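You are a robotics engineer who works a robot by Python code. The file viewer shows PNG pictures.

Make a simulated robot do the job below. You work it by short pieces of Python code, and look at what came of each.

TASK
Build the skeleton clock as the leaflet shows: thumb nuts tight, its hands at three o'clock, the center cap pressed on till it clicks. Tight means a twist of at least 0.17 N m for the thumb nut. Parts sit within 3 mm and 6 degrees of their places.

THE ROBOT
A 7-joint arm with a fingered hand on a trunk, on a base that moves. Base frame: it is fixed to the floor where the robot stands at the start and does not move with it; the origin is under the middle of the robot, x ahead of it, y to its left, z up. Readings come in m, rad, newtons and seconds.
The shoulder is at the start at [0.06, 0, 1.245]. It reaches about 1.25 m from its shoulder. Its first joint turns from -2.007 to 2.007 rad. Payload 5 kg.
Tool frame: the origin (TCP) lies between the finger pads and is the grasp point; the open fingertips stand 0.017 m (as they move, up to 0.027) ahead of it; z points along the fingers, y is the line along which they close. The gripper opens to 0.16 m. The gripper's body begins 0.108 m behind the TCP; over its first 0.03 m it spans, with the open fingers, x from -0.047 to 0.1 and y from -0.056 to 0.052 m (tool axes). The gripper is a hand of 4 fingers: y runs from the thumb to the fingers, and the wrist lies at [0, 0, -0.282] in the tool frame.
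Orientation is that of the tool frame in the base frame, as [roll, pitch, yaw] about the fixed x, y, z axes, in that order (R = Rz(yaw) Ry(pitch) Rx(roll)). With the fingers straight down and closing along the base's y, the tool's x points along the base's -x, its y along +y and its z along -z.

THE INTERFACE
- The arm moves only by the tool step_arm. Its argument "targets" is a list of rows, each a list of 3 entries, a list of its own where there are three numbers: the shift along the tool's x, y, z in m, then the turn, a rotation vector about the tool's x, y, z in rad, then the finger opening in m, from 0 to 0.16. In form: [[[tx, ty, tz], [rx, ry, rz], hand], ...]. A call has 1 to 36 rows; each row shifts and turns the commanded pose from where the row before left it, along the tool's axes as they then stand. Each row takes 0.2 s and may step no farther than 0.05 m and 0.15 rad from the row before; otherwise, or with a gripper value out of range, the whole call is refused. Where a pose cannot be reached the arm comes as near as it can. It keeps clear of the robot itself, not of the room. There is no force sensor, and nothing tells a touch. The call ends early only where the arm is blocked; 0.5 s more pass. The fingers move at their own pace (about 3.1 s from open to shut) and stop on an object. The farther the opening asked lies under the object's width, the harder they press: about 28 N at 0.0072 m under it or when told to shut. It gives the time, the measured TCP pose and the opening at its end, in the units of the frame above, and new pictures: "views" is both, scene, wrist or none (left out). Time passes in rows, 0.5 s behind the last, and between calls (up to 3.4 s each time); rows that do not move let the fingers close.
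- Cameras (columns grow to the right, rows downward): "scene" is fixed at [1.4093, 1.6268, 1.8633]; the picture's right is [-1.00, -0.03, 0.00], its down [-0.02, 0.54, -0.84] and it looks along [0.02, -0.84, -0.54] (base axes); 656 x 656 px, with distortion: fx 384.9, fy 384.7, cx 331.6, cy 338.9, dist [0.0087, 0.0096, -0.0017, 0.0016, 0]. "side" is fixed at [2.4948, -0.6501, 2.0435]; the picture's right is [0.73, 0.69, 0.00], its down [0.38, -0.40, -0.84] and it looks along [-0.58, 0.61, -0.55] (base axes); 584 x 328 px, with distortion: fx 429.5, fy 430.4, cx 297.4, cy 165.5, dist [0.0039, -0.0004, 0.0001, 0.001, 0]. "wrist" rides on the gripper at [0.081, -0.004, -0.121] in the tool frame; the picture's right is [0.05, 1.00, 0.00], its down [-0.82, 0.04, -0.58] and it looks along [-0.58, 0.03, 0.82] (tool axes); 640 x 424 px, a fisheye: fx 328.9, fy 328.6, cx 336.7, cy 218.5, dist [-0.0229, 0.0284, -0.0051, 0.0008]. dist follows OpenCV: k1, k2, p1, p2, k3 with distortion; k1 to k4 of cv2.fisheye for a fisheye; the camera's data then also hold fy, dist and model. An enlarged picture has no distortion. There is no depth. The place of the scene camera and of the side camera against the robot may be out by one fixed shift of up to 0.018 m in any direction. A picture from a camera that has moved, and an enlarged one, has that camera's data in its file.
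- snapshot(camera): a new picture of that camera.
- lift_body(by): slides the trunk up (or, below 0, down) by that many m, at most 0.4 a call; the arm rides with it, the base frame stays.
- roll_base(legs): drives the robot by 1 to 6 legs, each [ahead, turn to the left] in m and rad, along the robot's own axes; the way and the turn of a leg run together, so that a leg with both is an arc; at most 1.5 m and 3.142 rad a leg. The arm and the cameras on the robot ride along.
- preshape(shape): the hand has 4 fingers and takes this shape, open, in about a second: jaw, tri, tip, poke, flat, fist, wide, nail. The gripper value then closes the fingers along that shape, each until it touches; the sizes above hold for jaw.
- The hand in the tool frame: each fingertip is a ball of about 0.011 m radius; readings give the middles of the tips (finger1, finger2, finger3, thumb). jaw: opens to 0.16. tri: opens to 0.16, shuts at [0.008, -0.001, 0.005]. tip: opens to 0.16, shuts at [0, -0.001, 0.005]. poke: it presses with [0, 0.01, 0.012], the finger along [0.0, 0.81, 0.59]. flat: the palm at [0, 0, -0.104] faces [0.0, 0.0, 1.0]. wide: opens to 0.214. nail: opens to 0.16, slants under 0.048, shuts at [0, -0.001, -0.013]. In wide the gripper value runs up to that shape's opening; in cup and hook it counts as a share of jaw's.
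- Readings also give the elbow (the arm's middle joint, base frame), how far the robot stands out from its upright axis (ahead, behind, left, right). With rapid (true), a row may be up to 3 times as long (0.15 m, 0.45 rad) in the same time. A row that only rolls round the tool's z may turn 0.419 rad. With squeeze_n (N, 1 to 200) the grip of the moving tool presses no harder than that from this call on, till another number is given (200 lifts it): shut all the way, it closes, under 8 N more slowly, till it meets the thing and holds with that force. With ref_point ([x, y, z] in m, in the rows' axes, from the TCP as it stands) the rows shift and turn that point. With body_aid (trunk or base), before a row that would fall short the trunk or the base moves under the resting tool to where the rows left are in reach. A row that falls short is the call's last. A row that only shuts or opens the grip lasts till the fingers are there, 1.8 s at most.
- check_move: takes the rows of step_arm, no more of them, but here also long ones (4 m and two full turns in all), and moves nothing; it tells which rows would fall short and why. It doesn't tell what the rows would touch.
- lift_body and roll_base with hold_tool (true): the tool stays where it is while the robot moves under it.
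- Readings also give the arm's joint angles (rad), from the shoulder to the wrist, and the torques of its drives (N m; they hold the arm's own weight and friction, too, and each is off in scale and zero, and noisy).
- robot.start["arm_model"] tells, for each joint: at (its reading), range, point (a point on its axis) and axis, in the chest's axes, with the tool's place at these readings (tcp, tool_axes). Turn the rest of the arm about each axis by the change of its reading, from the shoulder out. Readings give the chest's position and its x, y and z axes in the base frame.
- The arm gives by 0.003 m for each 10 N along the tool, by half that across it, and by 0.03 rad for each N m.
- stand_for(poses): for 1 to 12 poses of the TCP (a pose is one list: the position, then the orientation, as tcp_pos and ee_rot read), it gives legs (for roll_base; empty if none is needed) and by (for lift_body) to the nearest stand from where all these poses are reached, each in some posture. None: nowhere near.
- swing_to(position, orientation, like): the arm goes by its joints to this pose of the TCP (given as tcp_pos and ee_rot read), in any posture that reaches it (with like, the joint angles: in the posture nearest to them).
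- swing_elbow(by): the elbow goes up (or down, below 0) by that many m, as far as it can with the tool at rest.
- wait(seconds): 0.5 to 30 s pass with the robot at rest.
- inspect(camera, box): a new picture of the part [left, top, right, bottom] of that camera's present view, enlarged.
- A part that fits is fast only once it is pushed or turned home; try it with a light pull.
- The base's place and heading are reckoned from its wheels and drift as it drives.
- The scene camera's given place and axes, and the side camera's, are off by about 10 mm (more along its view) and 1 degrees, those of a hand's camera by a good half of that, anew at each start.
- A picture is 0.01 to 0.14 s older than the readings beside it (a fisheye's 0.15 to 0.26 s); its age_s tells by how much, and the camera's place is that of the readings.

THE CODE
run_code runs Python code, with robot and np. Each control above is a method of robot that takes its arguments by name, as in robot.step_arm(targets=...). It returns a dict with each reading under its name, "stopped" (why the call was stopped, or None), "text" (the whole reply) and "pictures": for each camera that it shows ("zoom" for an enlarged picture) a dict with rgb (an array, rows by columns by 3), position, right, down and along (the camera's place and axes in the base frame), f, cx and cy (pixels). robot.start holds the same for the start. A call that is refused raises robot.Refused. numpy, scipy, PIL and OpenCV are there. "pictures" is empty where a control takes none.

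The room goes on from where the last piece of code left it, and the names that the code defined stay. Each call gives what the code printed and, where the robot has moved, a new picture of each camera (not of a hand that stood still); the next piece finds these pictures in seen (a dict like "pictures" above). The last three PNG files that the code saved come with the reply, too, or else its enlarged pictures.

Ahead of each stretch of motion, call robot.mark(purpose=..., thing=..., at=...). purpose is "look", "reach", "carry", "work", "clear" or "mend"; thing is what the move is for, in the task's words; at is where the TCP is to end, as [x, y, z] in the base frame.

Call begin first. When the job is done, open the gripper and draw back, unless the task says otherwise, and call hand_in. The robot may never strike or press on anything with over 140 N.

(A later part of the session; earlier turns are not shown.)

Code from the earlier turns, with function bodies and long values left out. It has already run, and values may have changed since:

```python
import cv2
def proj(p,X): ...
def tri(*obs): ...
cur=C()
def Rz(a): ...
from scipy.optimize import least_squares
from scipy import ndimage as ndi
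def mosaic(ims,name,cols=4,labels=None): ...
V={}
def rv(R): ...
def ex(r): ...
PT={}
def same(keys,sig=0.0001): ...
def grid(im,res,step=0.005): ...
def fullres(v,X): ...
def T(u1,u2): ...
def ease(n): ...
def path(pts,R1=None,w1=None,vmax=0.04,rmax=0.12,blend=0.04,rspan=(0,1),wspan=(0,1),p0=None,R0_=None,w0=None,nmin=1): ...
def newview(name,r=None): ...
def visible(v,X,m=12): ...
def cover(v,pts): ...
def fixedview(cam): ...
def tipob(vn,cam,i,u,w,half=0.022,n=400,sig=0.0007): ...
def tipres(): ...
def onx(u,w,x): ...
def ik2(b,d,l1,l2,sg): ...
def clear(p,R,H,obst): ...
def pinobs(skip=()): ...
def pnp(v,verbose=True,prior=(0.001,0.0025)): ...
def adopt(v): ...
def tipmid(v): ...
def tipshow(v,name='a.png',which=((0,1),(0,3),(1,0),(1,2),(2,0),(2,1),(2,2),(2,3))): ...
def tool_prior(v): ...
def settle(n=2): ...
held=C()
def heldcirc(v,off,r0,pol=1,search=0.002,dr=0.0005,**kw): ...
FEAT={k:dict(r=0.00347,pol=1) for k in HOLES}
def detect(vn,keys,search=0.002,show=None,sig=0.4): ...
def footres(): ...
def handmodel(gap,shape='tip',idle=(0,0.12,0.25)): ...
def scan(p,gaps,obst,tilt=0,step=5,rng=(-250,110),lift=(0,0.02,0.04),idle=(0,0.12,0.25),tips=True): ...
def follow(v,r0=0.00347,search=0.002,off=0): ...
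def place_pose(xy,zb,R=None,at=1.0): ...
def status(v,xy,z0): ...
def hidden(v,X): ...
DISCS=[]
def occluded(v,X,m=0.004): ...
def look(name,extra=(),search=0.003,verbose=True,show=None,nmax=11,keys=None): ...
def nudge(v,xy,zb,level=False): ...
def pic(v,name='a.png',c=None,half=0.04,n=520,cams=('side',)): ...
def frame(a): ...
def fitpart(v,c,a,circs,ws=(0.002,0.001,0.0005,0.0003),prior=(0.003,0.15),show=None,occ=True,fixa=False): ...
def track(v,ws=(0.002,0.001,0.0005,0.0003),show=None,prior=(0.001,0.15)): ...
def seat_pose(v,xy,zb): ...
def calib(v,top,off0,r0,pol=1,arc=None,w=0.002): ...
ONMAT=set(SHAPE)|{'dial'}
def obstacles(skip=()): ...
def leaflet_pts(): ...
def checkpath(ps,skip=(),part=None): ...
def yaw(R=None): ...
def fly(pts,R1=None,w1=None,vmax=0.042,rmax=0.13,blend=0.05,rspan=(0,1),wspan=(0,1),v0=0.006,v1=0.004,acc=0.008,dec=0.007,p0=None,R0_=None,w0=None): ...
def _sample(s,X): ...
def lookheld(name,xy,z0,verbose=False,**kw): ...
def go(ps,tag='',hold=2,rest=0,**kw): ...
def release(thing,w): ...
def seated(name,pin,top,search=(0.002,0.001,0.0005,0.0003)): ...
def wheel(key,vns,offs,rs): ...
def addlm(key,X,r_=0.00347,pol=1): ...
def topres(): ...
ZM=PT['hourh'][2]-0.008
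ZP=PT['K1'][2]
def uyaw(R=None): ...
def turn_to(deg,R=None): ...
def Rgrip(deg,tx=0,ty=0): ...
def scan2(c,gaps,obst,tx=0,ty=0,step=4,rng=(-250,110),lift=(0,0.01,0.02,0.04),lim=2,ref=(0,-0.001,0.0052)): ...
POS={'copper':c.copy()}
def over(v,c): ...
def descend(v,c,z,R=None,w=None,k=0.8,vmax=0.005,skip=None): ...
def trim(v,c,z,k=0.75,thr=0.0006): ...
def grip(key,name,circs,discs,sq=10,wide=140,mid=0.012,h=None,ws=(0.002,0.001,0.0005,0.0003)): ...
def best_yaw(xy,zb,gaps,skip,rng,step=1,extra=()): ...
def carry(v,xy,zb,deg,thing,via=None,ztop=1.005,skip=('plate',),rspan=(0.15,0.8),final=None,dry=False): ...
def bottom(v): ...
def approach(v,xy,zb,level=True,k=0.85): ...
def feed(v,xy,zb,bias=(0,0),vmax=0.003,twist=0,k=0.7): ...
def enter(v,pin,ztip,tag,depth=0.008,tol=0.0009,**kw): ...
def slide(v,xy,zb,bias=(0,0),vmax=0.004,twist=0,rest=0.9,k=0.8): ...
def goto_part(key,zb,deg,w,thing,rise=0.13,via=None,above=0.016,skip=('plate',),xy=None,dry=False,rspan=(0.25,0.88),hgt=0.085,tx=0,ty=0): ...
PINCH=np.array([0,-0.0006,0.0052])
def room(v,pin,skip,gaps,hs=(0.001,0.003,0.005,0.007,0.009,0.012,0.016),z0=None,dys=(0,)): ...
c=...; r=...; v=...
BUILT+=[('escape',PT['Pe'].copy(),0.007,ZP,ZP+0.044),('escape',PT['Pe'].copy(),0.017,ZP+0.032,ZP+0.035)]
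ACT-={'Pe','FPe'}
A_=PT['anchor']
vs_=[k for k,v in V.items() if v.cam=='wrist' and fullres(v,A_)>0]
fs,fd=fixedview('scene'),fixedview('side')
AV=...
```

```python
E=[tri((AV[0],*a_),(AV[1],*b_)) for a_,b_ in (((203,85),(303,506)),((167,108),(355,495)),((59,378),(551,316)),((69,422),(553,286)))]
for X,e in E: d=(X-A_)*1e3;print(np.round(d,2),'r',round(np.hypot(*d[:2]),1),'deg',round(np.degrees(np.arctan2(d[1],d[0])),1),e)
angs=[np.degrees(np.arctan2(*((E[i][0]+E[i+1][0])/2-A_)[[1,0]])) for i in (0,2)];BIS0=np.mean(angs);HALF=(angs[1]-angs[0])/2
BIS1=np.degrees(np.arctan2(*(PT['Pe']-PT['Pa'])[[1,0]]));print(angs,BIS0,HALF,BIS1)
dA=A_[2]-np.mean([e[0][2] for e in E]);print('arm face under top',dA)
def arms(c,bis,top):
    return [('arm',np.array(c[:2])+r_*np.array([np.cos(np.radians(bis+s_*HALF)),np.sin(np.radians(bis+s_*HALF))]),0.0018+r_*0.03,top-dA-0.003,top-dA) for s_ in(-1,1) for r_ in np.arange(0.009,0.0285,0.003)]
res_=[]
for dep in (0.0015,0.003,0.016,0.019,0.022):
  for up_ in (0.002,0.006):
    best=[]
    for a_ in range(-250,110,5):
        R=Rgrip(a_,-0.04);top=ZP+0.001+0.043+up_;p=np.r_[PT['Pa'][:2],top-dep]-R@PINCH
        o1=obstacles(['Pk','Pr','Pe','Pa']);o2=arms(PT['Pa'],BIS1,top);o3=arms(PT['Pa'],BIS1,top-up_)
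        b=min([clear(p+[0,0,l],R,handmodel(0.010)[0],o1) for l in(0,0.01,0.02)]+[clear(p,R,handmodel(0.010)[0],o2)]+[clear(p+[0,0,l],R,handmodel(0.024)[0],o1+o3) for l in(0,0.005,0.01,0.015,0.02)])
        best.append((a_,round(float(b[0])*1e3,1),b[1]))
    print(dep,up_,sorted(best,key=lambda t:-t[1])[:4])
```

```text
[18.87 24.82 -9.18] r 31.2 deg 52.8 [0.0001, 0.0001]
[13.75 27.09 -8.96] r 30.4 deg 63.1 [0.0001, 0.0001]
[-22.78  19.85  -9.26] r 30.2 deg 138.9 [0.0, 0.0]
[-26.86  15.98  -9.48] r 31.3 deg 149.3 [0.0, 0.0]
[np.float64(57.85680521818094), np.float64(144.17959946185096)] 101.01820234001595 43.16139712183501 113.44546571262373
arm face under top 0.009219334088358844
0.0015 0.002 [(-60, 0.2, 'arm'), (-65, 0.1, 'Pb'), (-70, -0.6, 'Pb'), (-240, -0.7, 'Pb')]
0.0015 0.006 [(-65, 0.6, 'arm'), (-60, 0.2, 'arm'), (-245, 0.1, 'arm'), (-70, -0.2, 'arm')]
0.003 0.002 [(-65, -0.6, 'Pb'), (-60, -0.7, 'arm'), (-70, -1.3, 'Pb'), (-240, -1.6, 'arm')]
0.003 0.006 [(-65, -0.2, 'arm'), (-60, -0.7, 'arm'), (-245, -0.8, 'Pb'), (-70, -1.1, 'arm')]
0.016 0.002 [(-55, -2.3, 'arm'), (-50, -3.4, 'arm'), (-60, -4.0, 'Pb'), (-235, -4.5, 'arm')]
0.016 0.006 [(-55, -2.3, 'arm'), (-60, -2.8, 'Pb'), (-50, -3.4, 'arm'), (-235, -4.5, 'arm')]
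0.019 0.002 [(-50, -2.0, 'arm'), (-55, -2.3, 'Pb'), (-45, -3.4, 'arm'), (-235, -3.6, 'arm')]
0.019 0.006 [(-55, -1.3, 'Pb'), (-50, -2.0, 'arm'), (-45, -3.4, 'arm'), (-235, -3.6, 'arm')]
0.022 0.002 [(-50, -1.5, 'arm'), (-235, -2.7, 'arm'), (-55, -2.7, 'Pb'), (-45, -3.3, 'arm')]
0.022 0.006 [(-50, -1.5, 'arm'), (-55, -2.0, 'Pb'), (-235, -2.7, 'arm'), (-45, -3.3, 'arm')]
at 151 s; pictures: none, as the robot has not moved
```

```python
def circ_model(off,r_,n=48,c=(0,0),a0=0,a1=360,grp=0):
    th=np.radians(np.linspace(a0,a1,n,endpoint=(a1-a0)<360))
    return np.stack([c[0]+r_*np.cos(th),c[1]+r_*np.sin(th),0*th-off,-np.sin(th),np.cos(th),0*th,0*th+grp],1)
def seg_model(p,q,n=12,grp=1,m=0.06):
    p,q=np.array(p,float),np.array(q,float);t=np.linspace(m,1-m,n)[:,None];T=(q-p)/np.linalg.norm(q-p)
    return np.concatenate([p+t*(q-p),np.tile(T,(n,1)),np.full((n,1),grp)],1)
def fitmodel(v,c,R,M,ws=(0.002,0.001,0.0005,0.0003),prior=(0.001,0.15,0.15),show=None,half=0.035,occ=True,mask=None):
    c0,R0_=np.array(c,float),np.array(R,float);x=np.zeros(6)
    px=np.linalg.norm(c0-v.p)/max(p['f'] for p in v.pics)
    pose=lambda x:(c0+x[:3],ex(x[3:])@R0_)
    for w in ws:
        c,R=pose(x);X=M[:,:3]@R.T+c;T=M[:,3:6]@R.T;D=X-v.p;L=np.linalg.norm(D,axis=1);D/=L[:,None];N=np.cross(T,D);N/=np.linalg.norm(N,axis=1)[:,None]
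        ok=np.ones(len(M),bool)
        if occ and v.cam=='wrist':
            f=np.array(v.read['fingertips'])
            for i,rt,dv in ((1,0.0115,[0,0.8,-0.6]),(3,0.0133,[0,-0.5,-0.87])):
                for e in (0,0.008,0.016,0.024):
                    t_=v.tp+v.tR@(f[i]+e*np.array(dv));s=np.clip((t_-v.p)@D.T,0,L);ok&=np.linalg.norm(t_-v.p-s[:,None]*D,axis=1)>rt
        if mask: ok&=mask(X)
        st_=px*0.5;t=np.arange(-w-4*st_,w+4*st_,st_);tt=t[4:-4];k=np.zeros(len(M),int);g=np.zeros(len(M))
        for grp in np.unique(M[:,6]):
            ii=np.nonzero((M[:,6]==grp)&ok)[0]
            if len(ii)==0: continue
            I=np.mean([v.sample(X[ii,None]+t[None,:,None]*N[ii,None]+T[ii,None]*j*px) for j in(-1.5,0,1.5)],0)
            G=(np.linalg.norm(ndi.gaussian_filter1d(I,2.0,axis=1,order=1),axis=-1)/1.7)[:,4:-4]
            k[ii]=(G*np.exp(-0.5*(tt/(1.2*w))**2)).argmax(1);g[ii]=G[np.arange(len(ii)),k[ii]]
        vis=ok.copy();ok&=(g>0.8)&(k>0)&(k<len(tt)-1);Y=X+tt[k][:,None]*N;Dy=Y-v.p;Dy/=np.linalg.norm(Dy,axis=1)[:,None]
        def res(x):
            c,R=pose(x);X=M[ok,:3]@R.T+c;n=np.cross(M[ok,3:6]@R.T,Dy[ok]);n/=np.linalg.norm(n,axis=1)[:,None]
            return np.r_[x[:3]/prior[0]*0.3,x[3:5]/prior[1]*0.3,x[5]/prior[2]*0.3,((X-v.p)*n).sum(1)/max(px,w/6)]
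        s=least_squares(res,x,x_scale=[1e-3]*3+[0.02]*3,loss='cauchy');x=s.x
    c,R=pose(x);e=np.full(len(M),9.);e[ok]=s.fun[6:]*max(px,ws[-1]/6);inl=np.abs(e)<1.6*px
    info=['%d/%d'%(inl[M[:,6]==grp].sum(),vis[M[:,6]==grp].sum()) for grp in np.unique(M[:,6])]
    if show is not None:
        X=M[:,:3]@R.T+c;q=v.virt((X.min(0)+X.max(0))/2,half,620);im=q['rgb'].copy()
        for u,i_,vi in zip(proj(q,X),inl,vis):
            if vi: cv2.circle(im,(int(u[0]*16),int(u[1]*16)),16,(255,0,255) if i_ else (0,255,255),-1,cv2.LINE_AA,4)
        show.append(im)
    return c,R,info
def pol(r_,deg,z): return np.array([r_*np.cos(np.radians(deg)),r_*np.sin(np.radians(deg)),z])
def anchor_model(par):
    h,L,w1,w0,d=par;M=[circ_model(0,0.00348)]
    for j,s_ in enumerate((-1,1)):
        u=pol(1,s_*h,0);n=pol(1,s_*h+90,0);z=np.array([0,0,-d])
        a1,a2,b1,b2=u*L+n*w1+z,u*L-n*w1+z,u*0.009+n*w0+z,u*0.009-n*w0+z
        M+=[seg_model(b1,a1,grp=1+j),seg_model(b2,a2,grp=1+j),seg_model(a1,a2,6,grp=1+j,m=0.15)]
    return np.concatenate(M)
APAR=[HALF,0.0306,0.0028,0.0020,dA]
adopt(V['e7']);DEGP=-62;DEG0=DEGP-(BIS1-BIS0);zb=A_[2]-0.0018
ONMAT.discard('anchor');xyA=A_[:2]-0.0010*pol(1,BIS0,0)[:2]
r=goto_part('anchor',zb,DEG0,0.028,'anchor',tx=-0.02,above=0.014,xy=xyA,rise=0.12)
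v=look('a0',extra=[A_,A_+pol(0.02,BIS0,-0.009)],verbose=False);over(v,A_);v.shoot(A_+pol(0.012,BIS0,-0.009),140)
sh=[];c,R,info=fitmodel(v,A_,Rz(np.radians(BIS0)),anchor_model(APAR),show=sh,prior=(0.0002,0.002,0.1));print((c-A_)*1e3,np.degrees(rv(R)),info)
sh.append(grid(v.top(A_+pol(0.012,BIS0,-dA),0.031,0.0001),0.0001));mosaic(sh,'a.png')
```

```text
rows 25 least clearance mm 1.1 center row 0 leaflet 76
every row is in reach
t 158.2 tcp [ 0.6574 -0.0773  0.9128] err mm [-1.5  1.2  0.6] rot err mrad [ 0.3 -4.7 -0.6] w 0.0275 tq [-0.41, -36.36, -2.17, -7.68, 0.09, 0.15, 0.08]
[0.77, 0.71, 0.003, 2.018, 0.023, 0.4, -0.855]
part off the pinch (tool x,y) mm [-0.35  1.46] pinch over top 12.95 balls (read) over top [12.  13.7] tilt [24.   5.5]
[-0.011   0.0464  0.1017] [  0.1651  -0.2486 101.4539] ['48/48', '3/30', '4/30']
at 158 s; pictures: scene, wrist, side, a.png
```

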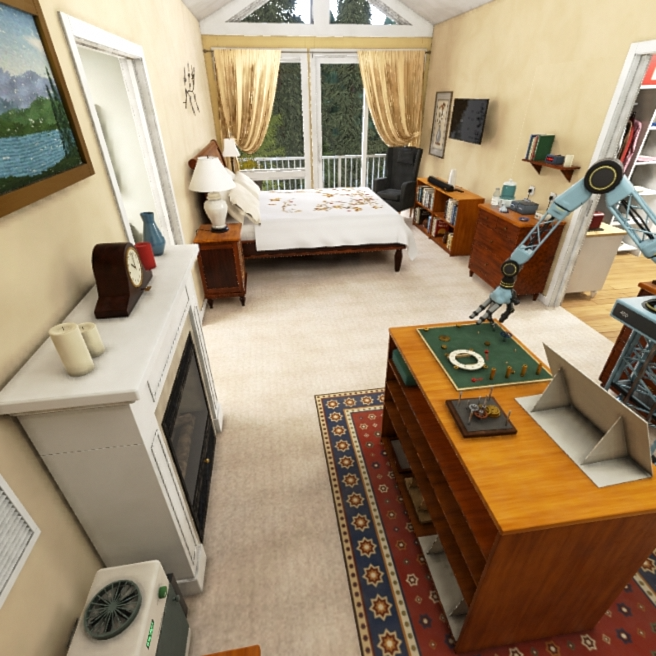

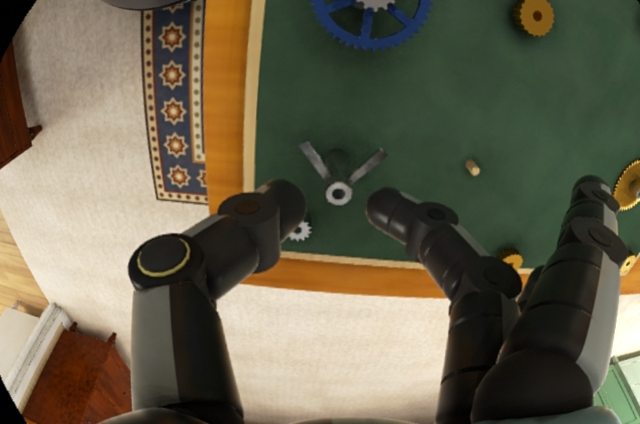

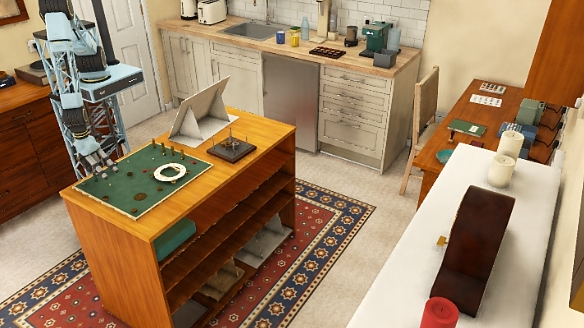

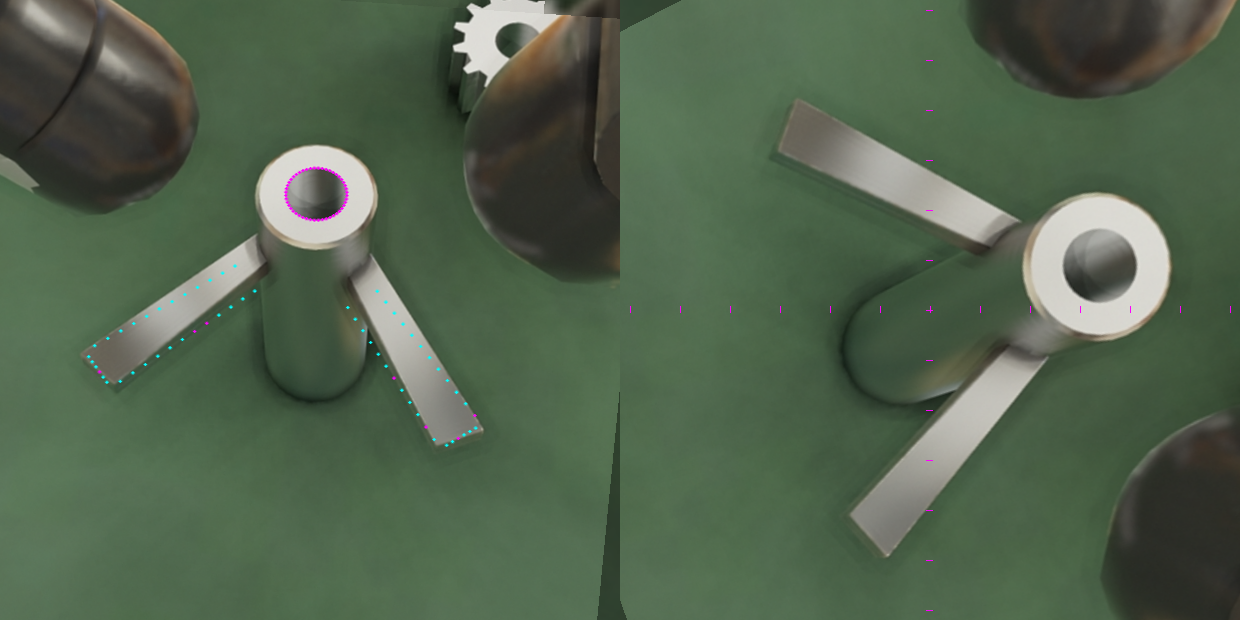

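```python
def learn(v,c,R,M,w=0.0004):
    """snap the model's points onto the edges seen in v, each in its own level"""
    X=M[:,:3]@R.T+c;T=M[:,3:6]@R.T;N=np.cross(T,R[:,2]);px=np.linalg.norm(c-v.p)/max(p['f'] for p in v.pics);t=np.arange(-w-2*px,w+2*px,px/2);M=M.copy();keep=np.ones(len(M),bool)
    for grp in np.unique(M[:,6]):
        if grp==0: continue
        ii=np.nonzero(M[:,6]==grp)[0];I=np.mean([v.sample(X[ii,None]+t[None,:,None]*N[ii,None]+T[ii,None]*j*px) for j in(-2,0,2)],0)
        G=(np.linalg.norm(ndi.gaussian_filter1d(I,2.0,axis=1,order=1),axis=-1)/1.7)[:,4:-4];k=G.argmax(1);keep[ii]=(G.max(1)>1)&(k>0)&(k<G.shape[1]-1)
        M[ii,:3]+=(t[4:-4][k][:,None]*N[ii])@R
    return M[keep]
RA=Rz(np.radians(BIS0));c0_=A_+pol(0.012,BIS0,-dA)
P_=lambda u,w_:RA.T@(c0_+np.array([-(w_-309.5),-(u-309.5),0])*0.0001-A_)
MA=np.concatenate([circ_model(0,0.00348),seg_model(P_(177,99),P_(380,211),grp=1),seg_model(P_(158,150),P_(355,245),grp=1),seg_model(P_(177,99),P_(158,150),6,1,0.15),
   seg_model(P_(230,516),P_(380,356),grp=2),seg_model(P_(268,556),P_(420,366),grp=2),seg_model(P_(230,516),P_(268,556),6,2,0.15)])
MA=learn(V['a0'],A_,RA,MA);print(len(MA),[np.round(P_(*q)*1e3,1) for q in((177,99),(158,150),(230,516),(268,556))])
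def trackm(v,ws=(0.002,0.001,0.0005,0.0003),show=None,prior=(0.001,0.15,0.15)):
    c,R,info=fitmodel(v,v.tp+v.tR@held.c,v.tR@held.R,held.M,ws=ws,show=show,prior=prior,half=held.half)
    ct,Rt=v.tR.T@(c-v.tp),v.tR.T@R
    print('  held: moved',np.round((ct-held.c)*1e3,2),'turned mrad',np.round(rv(Rt@held.R.T)*1e3,1),info,'heading',round(np.degrees(np.arctan2(R[1,0],R[0,0])),2));held.c,held.R,held.a=ct,Rt,Rt[:,2]
track_c=track
def track(v,**kw): return trackm(v,**kw) if getattr(held,'M',None) is not None else track_c(v,**kw)
def grip(key,name,circs,discs,sq=10,wide=140,mid=0.012,h=None,ws=(0.002,0.001,0.0005,0.0003),M=None,R=None,half=0.03,close=True):
    c=POS.get(key,PT[key])
    if close: r=go([(cur.p,cur.R,0.0)],'close',hold=0,rest=0.6,squeeze_n=sq);print(r['fingertips'])
    ACT.discard(key);ONMAT.discard(key);held.on=False
    v=look(name,extra=[c],verbose=False);held.key=key;held.wide=wide;held.mid=mid;held.M=M;held.half=half
    if wide: v.shoot(c-[0,0,mid],wide)
    held.c=v.tR.T@(c-v.tp);held.a=v.tR.T@np.array([0,0,1.]);held.h=h or PT[key][2]-ZM;held.circs=circs;held.discs=discs;held.on=True
    if M is not None: held.R=v.tR.T@R
    sh=[];track(v,show=sh,ws=ws);status(v,c,ZM);print('  top in tool',np.round(held.c*1e3,2))
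    for cam in ('side','scene'):
        f=fixedview(cam);f.shoot(c);sh.append(f.virt(c-[0,0,0.008],0.05,520))
    mosaic(sh,'a.png');return v
xyA=np.r_[A_[:2]-0.0005*pol(1,BIS0,0)[:2],A_[2]];zb=A_[2]-0.0014
r=descend(V['a0'],xyA,zb,Rgrip(DEG0,-0.02),0.024)
v=look('a1',extra=[A_],verbose=False);d=over(v,A_);pic(v,c=A_-[0,0,0.005],cams=('side','scene'))
```

```text
104 [array([ 21. , -23.2,  -9.2]), array([ 23.8, -18.6,  -9.2]), array([23.8, 18.7, -9.2]), array([20.8, 23.4, -9.2])]
t 160.5 tcp [ 0.6585 -0.078   0.8983] err mm [ 0.1 -0.  -0.3] rot err mrad [-0.2  4.5 -1.6] w 0.0241 tq [-0.29, -37.09, -2.35, -7.57, 0.0, 0.17, 0.11]
part off the pinch (tool x,y) mm [0.47 0.94] pinch over top -1.38 balls (read) over top [-1.9 -0.4] tilt [15.9  5.7]
at 160 s; pictures: scene, wrist, side, a.png
```

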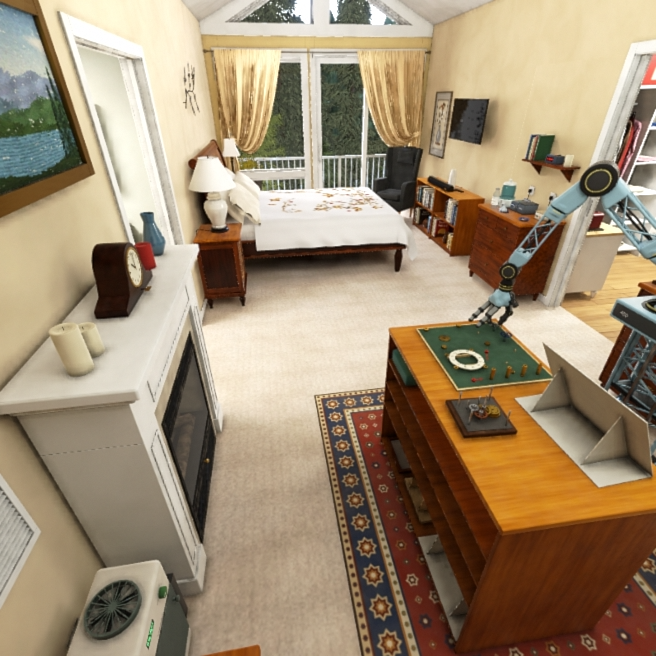

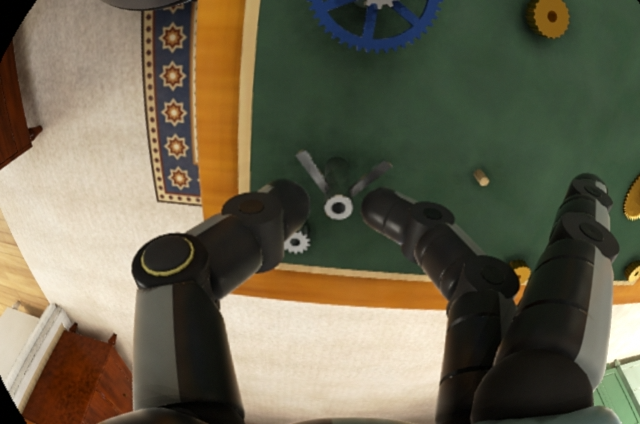

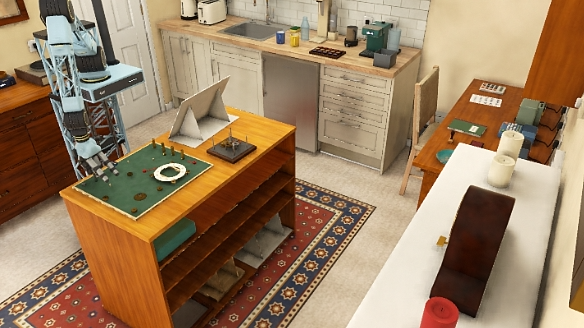

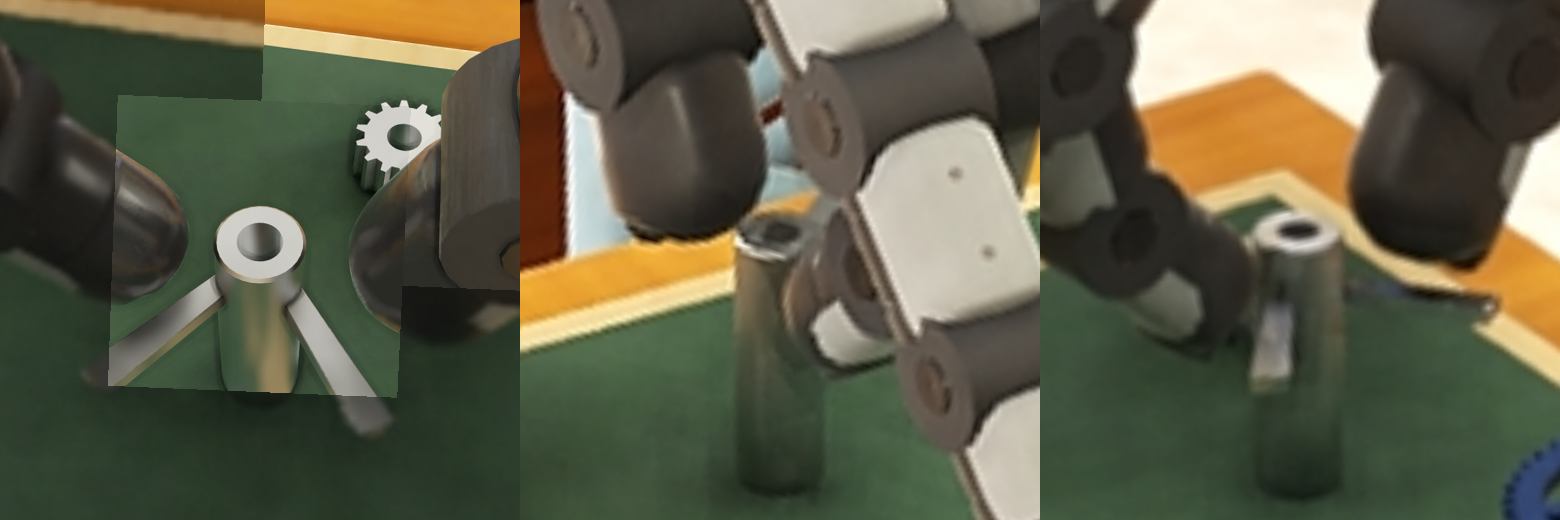

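```python
trim(V['a1'],xyA,A_[2]-0.0026)
v=grip('anchor','a2',None,[(0,0.007),(0.009,0.02)],sq=7,wide=150,mid=0.022,M=MA,R=RA,half=0.034)
adopt(v);robot.mark(purpose='carry',thing='anchor',at=[*PT['Pa'][:2],ZP+0.046])
r=go(path([cur.p+[0,0,0.005]],vmax=0.003),'lift',hold=0,rest=1.0)
v=lookheld('a3',A_,ZM)
```

```text
t 161.8 tcp [ 0.659  -0.0788  0.8977] err mm [ 0.4 -0.7  0.3] rot err mrad [-0.6  1.1  0.5] w 0.0241 tq [-0.43, -36.92, -2.37, -7.45, 0.06, 0.21, 0.09]
t 163.9 tcp [ 0.6591 -0.0788  0.8978] err mm [ 0.5 -0.7  0.4] rot err mrad [-0.6  1.1 -1.5] w 0.0088 tq [0.04, -36.82, -2.35, -7.24, 0.04, 0.22, 0.1]
[[0.0304, 0.1111, -0.0041], [0.0007, 0.0148, 0.007], [-0.0307, 0.1098, -0.0034], [-0.0008, -0.0184, 0.0032]]
  held: moved [ 0.93 -0.34 -1.05] turned mrad [ 31.  -16.2   1.1] ['48/48', '16/20', '26/28'] heading 100.95
bottom off axis mm [-1.69 -0.23] height over seat 1.07 tilt mrad [25.6 23.8]
  top in tool [ 0.92 -0.6   2.29]
t 165.5 tcp [ 0.6596 -0.0788  0.902 ] err mm [ 1.2 -1.2 -1.1] rot err mrad [0.2 0.7 1.3] w 0.0089 tq [-0.33, -36.94, -2.47, -7.39, 0.06, 0.28, 0.1]
  held: moved [ 0.08 -0.02  0.25] turned mrad [-7.5  6.6  2.9] ['48/48', '18/21', '25/28'] heading 100.88
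bottom off axis mm [-1.21 -1.85] height over seat 4.94 tilt mrad [20.1 16.1]
  landmarks 0 top off axis [-0.35 -1.16]
at 166 s; pictures: scene, wrist, side, a.png
```

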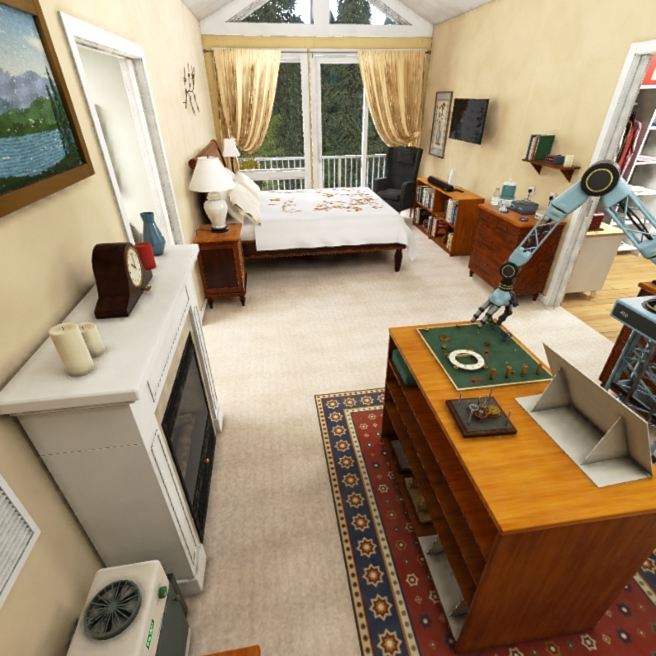

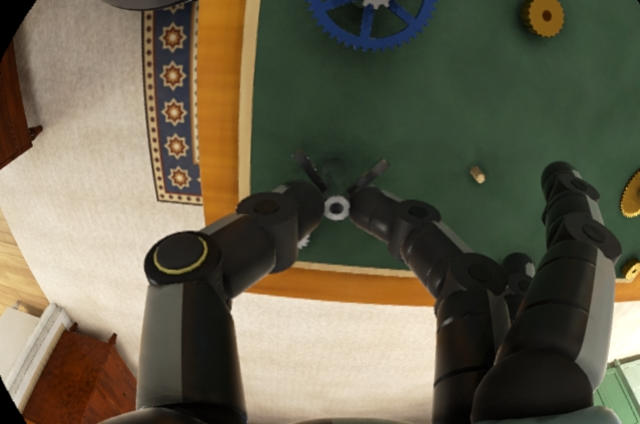

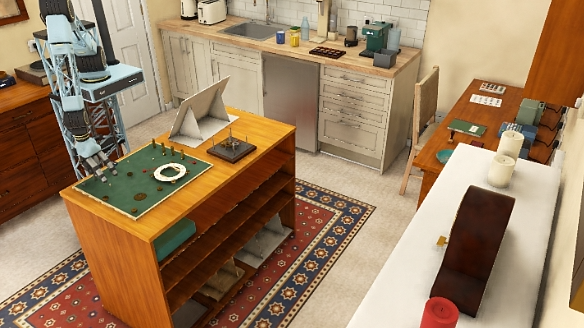

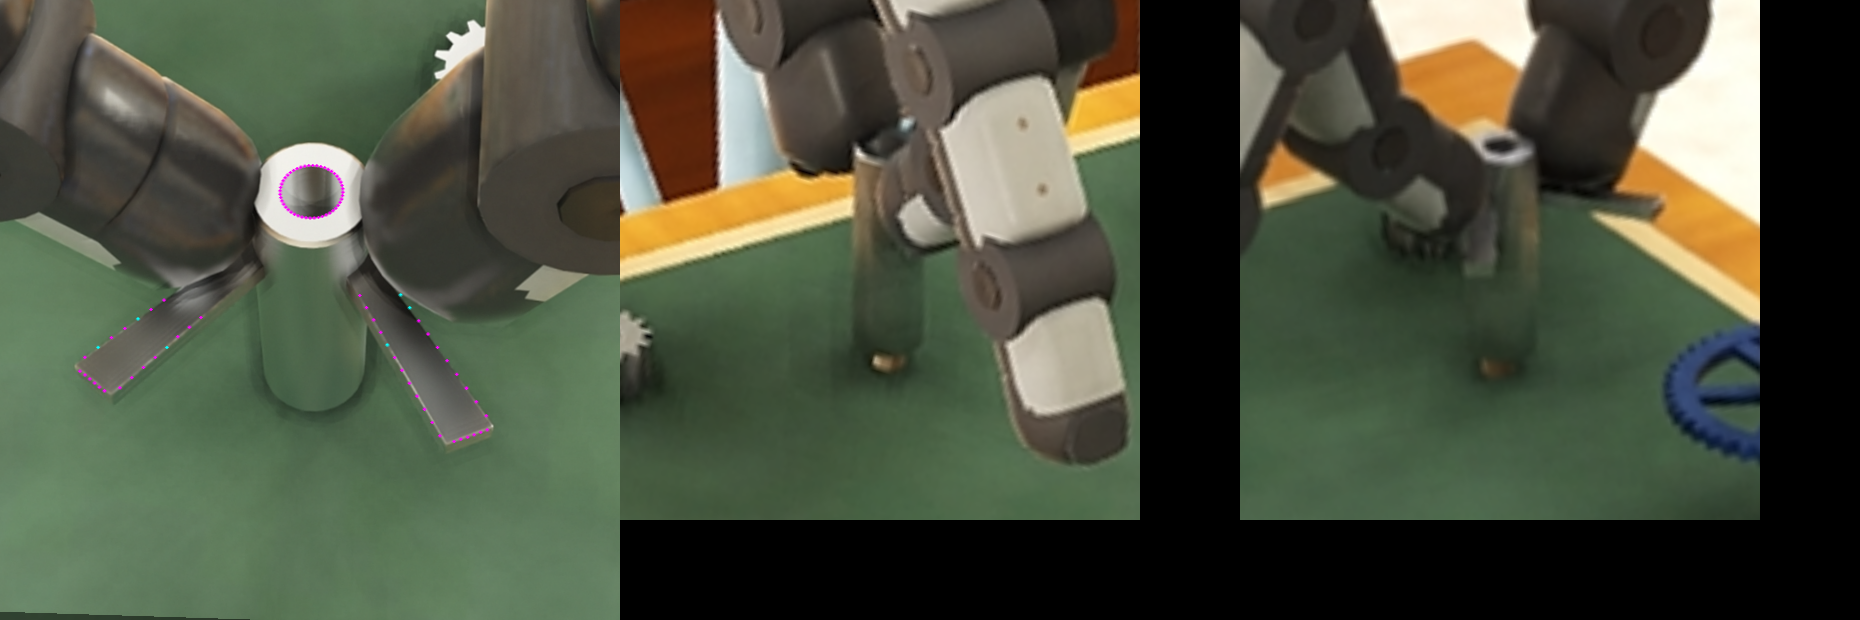

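```python
held.M=np.concatenate([MA,circ_model(0.0424,0.007,14,a0=-55,a1=64,grp=3)]);held.head=BIS1
def place_pose(xy,zb,R=None):
    if getattr(held,'head',None) is not None: R=Rz(np.radians(held.head))@held.R.T
    else:
        R=cur.R if R is None else R;a=R@held.a;R=ex(np.cross(a,[0,0,1.]))@R
    return np.r_[xy[:2],zb]-R@(held.c-held.a*held.h),R
def approach(v,xy,zb,level=True,k=0.85):
    adopt(v);b=bottom(v);aim=b[:2]+(np.array(xy[:2])-b[:2])*k;tg,Rt=place_pose(aim,zb)
    if not level or np.linalg.norm(rv(Rt@cur.R.T))<0.012: Rt=cur.R;tg=np.r_[aim,zb]-Rt@(held.c-held.a*held.h)
    return go(path([tg],Rt,vmax=0.003,nmin=2),'align',hold=0,rest=1.4)
v=V['a3'];track(v,ws=(0.0008,0.0005,0.0003))
ZA=PT['Pa'][2]+0.001;deg=yaw(place_pose(PT['Pa'],ZA)[1]);print(deg)
r=carry(v,PT['Pa'],ZA+0.007,deg,'anchor',final=[*PT['Pa'][:2],ZP+0.048],via=[[0.86,0.30,1.02]],ztop=1.02)
v=lookheld('a4',PT['Pa'],ZA,verbose=True)
```

```text
held: moved [-0.05 -0.    0.09] turned mrad [-13.5  12.9  -6.6] ['48/48', '19/21', '23/28', '14/14'] heading 101.27
-62.327457676467674
rows 28 least clearance mm 19.8 P1 row 27 leaflet 122
every row is in reach
t 173.0 tcp [0.9496 0.5289 0.9597] err mm [-0.4  2.4 -1.6] rot err mrad [-2.  -3.7  3.2] w 0.0101 tq [-0.19, -49.33, -1.97, -13.67, 0.05, 0.13, 0.08]
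[-0.14, 1.0, 0.03, 1.22, -0.033, 0.899, -0.106]
a4 pnp {'TPc': 0.2, 'Pc': 0.3, 'P11': 0.3, 'Bcopper': 0.2, 'TPk': 0.1, 'Bescape': 1.2, 'TPb': 0.5, 'Pb': 0.4, 'P1': 0.3, 'P4': 0.5} 
  true-read [-0.3  0.2  1.2  0.2 -0.6 -0.2] sd [0.05 0.06 0.1  1.15 1.14 0.59] 
  true [0.9499 0.5281 0.9604] true-cmd [-0.15  1.67 -0.89 -2.1  -4.42  1.63]
  held: moved [ 0.11 -0.01 -0.55] turned mrad [ 11.6 -26.9  25.5] ['48/48', '10/21', '18/28', '9/14'] heading 112.04
bottom off axis mm [0.04 0.43] height over seat 6.68 tilt mrad [-6.  30.7]
  landmarks 10 top off axis [-0.22  1.75]
at 173 s; pictures: scene, wrist, side, a.png
```

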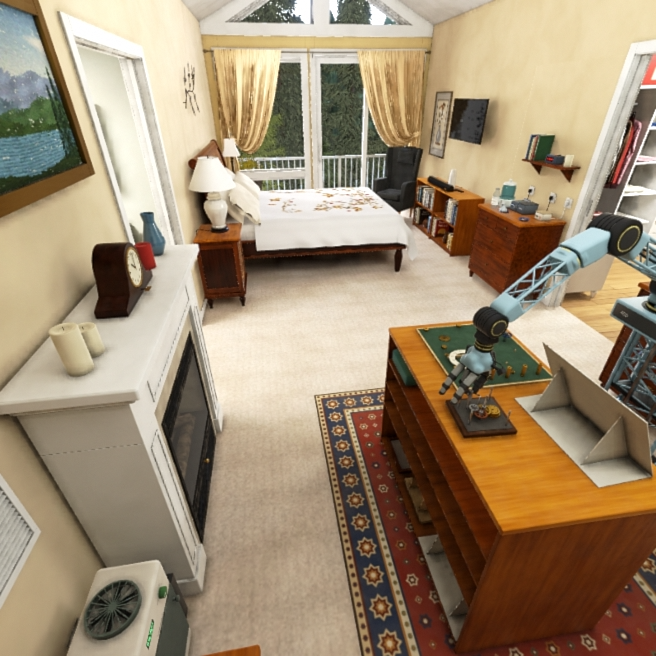

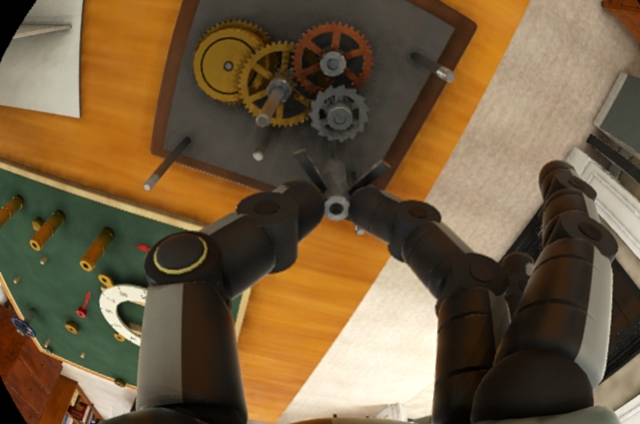

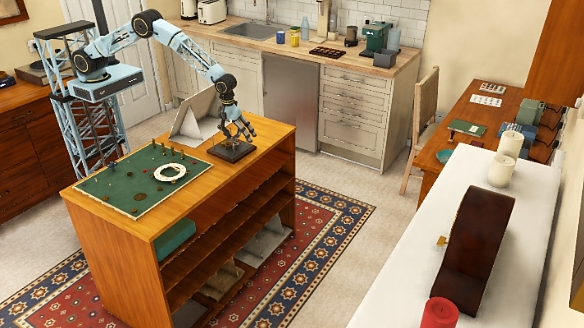

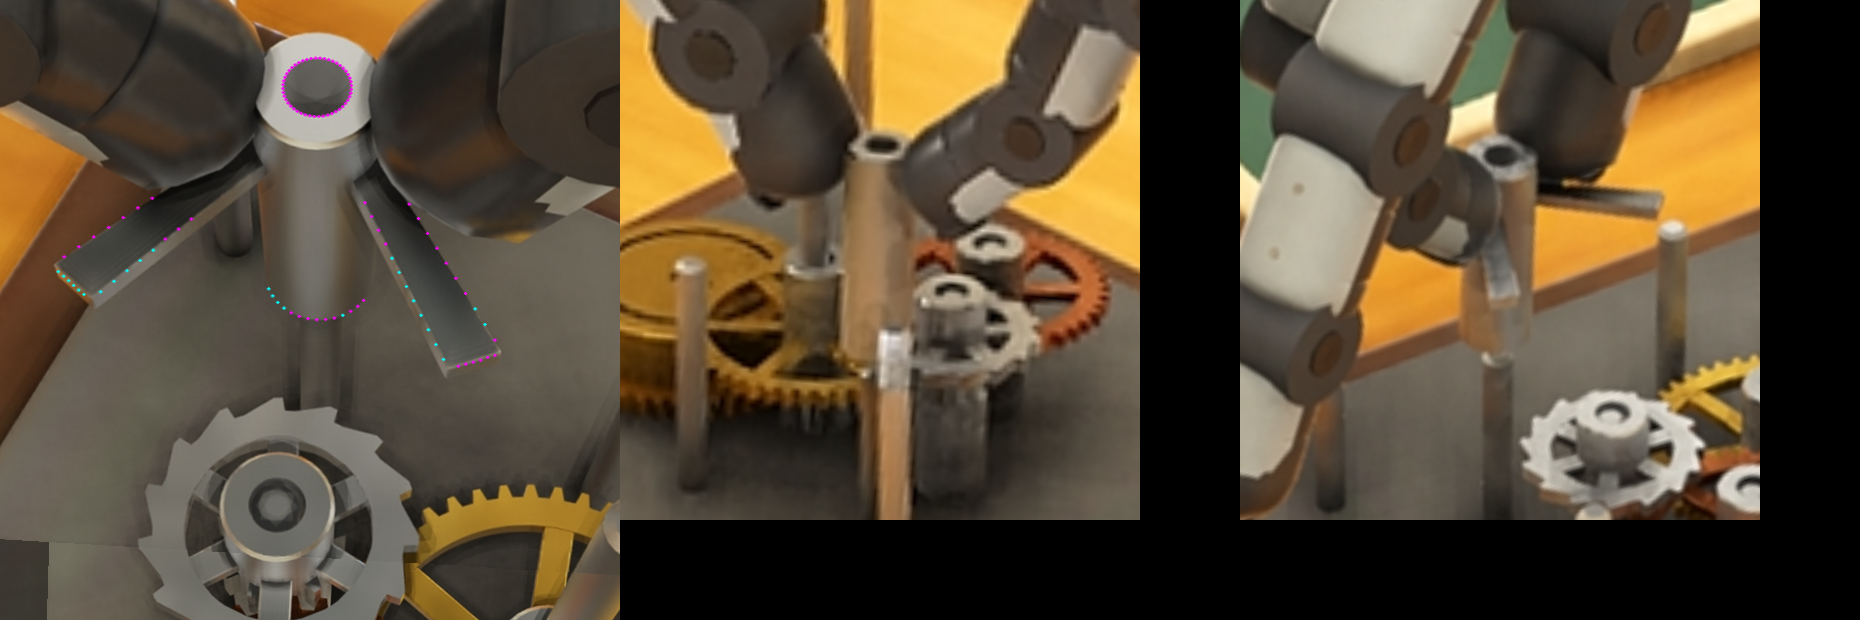

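```python
v=enter(v,'Pa',ZA,'a5',ws=(0.001,0.0005,0.0003))
room(v,'Pa',['Pk','Pr','Pe','Pa'],(0.010,0.022))
```

```text
t 175.2 tcp [0.9492 0.5267 0.9565] err mm [-0.9  0.3  0.3] rot err mrad [ 3.2  3.5 -2.1] w 0.0101 tq [-0.2, -49.26, -0.99, -13.5, 0.11, 0.14, 0.09]
  held: moved [-0.09 -0.02  0.21] turned mrad [ 0.3 -5.9  1.2] ['48/48', '13/21', '22/28', '10/14'] heading 113.3
bottom off axis mm [-0.86 -0.18] height over seat 2.93 tilt mrad [-0.3  2.7]
  landmarks 10 top off axis [-0.88 -0.06]
t 177.5 tcp [0.951  0.5268 0.945 ] err mm [ 1.2  0.3 -0.9] rot err mrad [ 0.6  1.3 -0.9] w 0.0101 tq [-0.23, -49.41, -1.04, -13.64, 0.13, 0.13, 0.06]
  held: moved [-0.58  0.04  0.87] turned mrad [1.3 5.4 0.4] ['48/48', '13/21', '21/28', '9/14'] heading 113.31
bottom off axis mm [0.43 0.05] height over seat -8.62 tilt mrad [ 3.7 -1.3]
  landmarks 10 top off axis [ 0.59 -0.  ]
0 [(1, 1.4, 'Pb'), (3, 2.3, 'Pb'), (5, 3.1, 'Pb'), (7, 4.0, 'Pb'), (9, 4.9, 'Pb'), (12, 6.2, 'Pb'), (16, 8.1, 'Pb')]
at 177 s; pictures: scene, wrist, side, a.png
```

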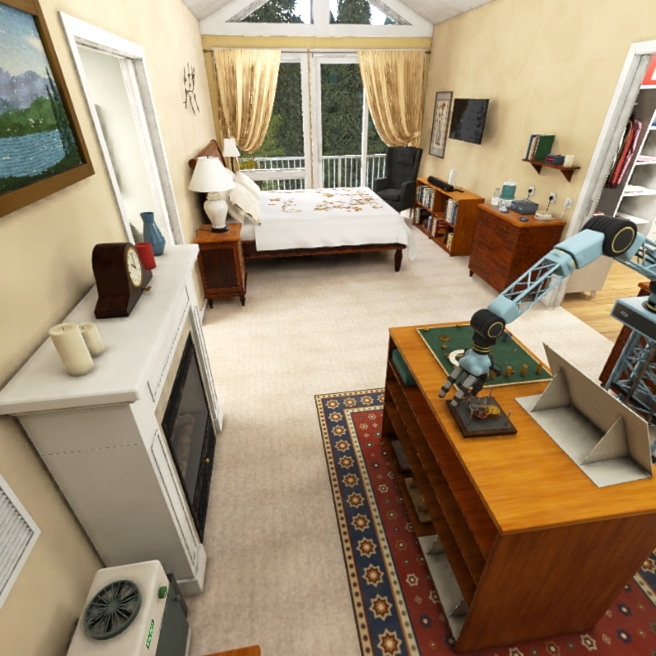

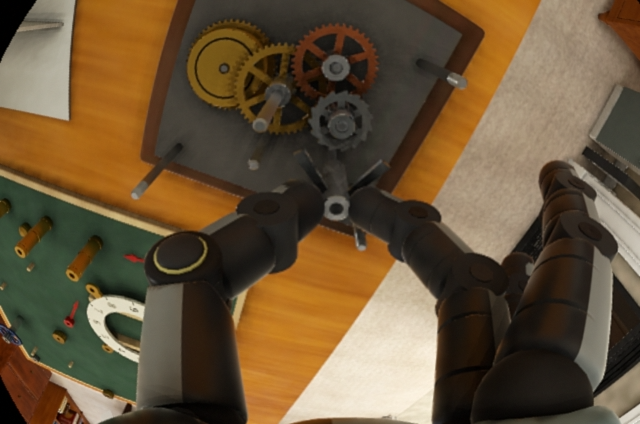

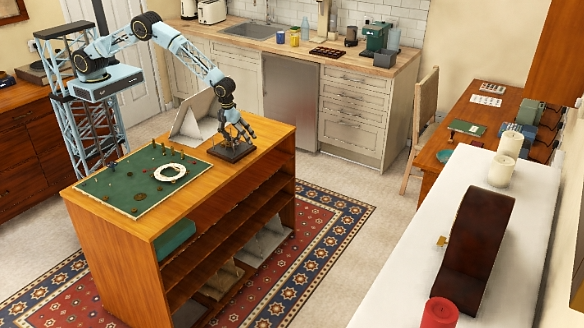

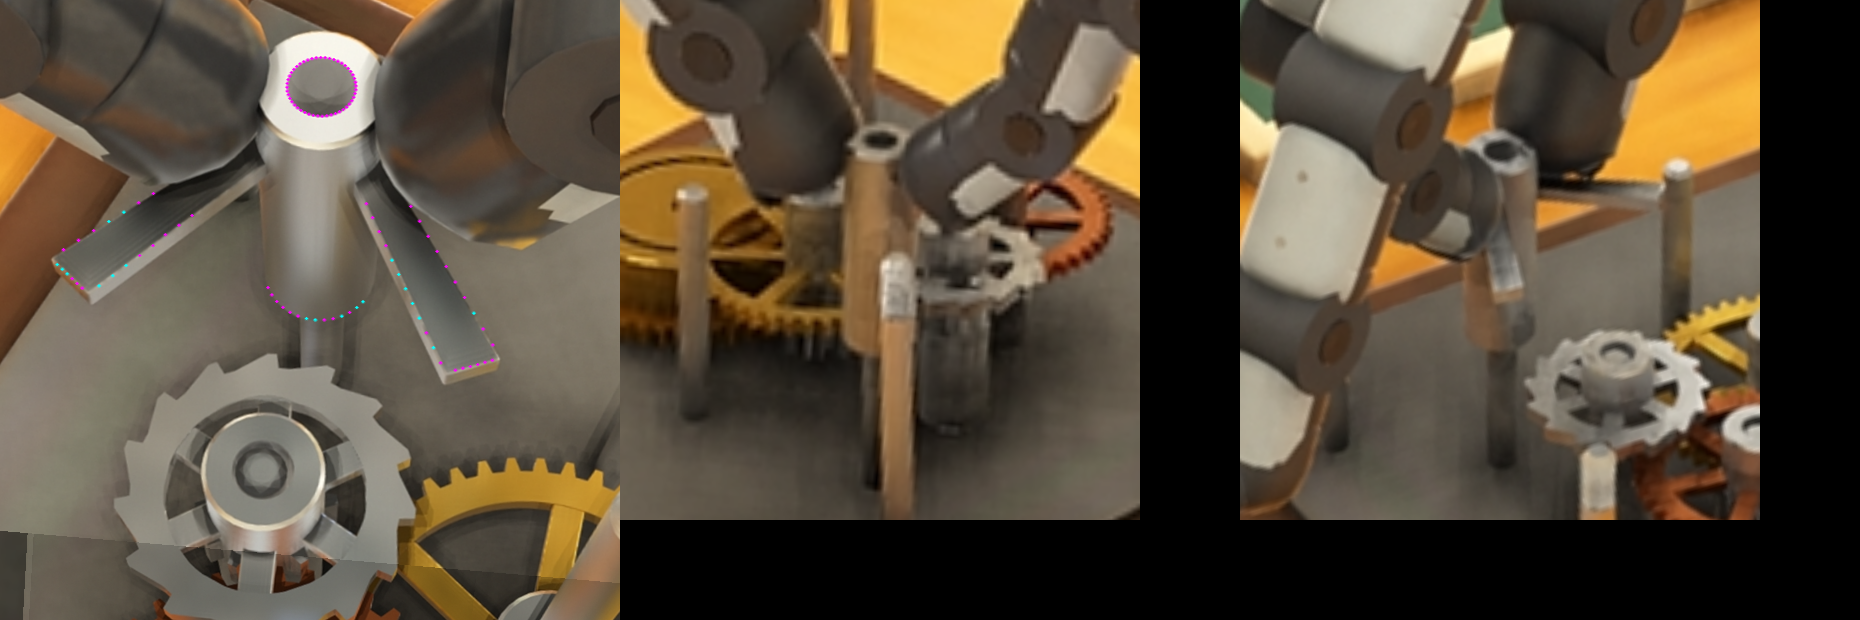

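```python
r=slide(v,PT['Pa'],ZP+0.001+0.001)
v=lookheld('a6',PT['Pa'],ZP+0.001,ws=(0.001,0.0005,0.0003),prior=(0.0004,0.1,0.1));print(r['fingertips'])
```

```text
t 180.9 tcp [0.9503 0.528  0.9149] err mm [0.4 1.1 0.1] rot err mrad [ 0.7  1.1 -1.3] w 0.009 tq [-0.32, -49.94, -1.02, -13.42, 0.1, -0.04, 0.08]
  held: moved [ 0.64  0.57 -0.57] turned mrad [49.7  6.7 30.9] ['48/48', '13/21', '22/27', '5/14'] heading 111.63
bottom off axis mm [-1.71 -0.16] height over seat 1.22 tilt mrad [51.6 15.8]
  landmarks 8 top off axis [0.5  0.52]
[[0.0297, 0.1099, -0.0027], [0.0004, 0.0165, 0.0063], [-0.03, 0.1095, -0.0028], [0.0001, -0.018, 0.0036]]
at 181 s; pictures: scene, wrist, side, a.png
```

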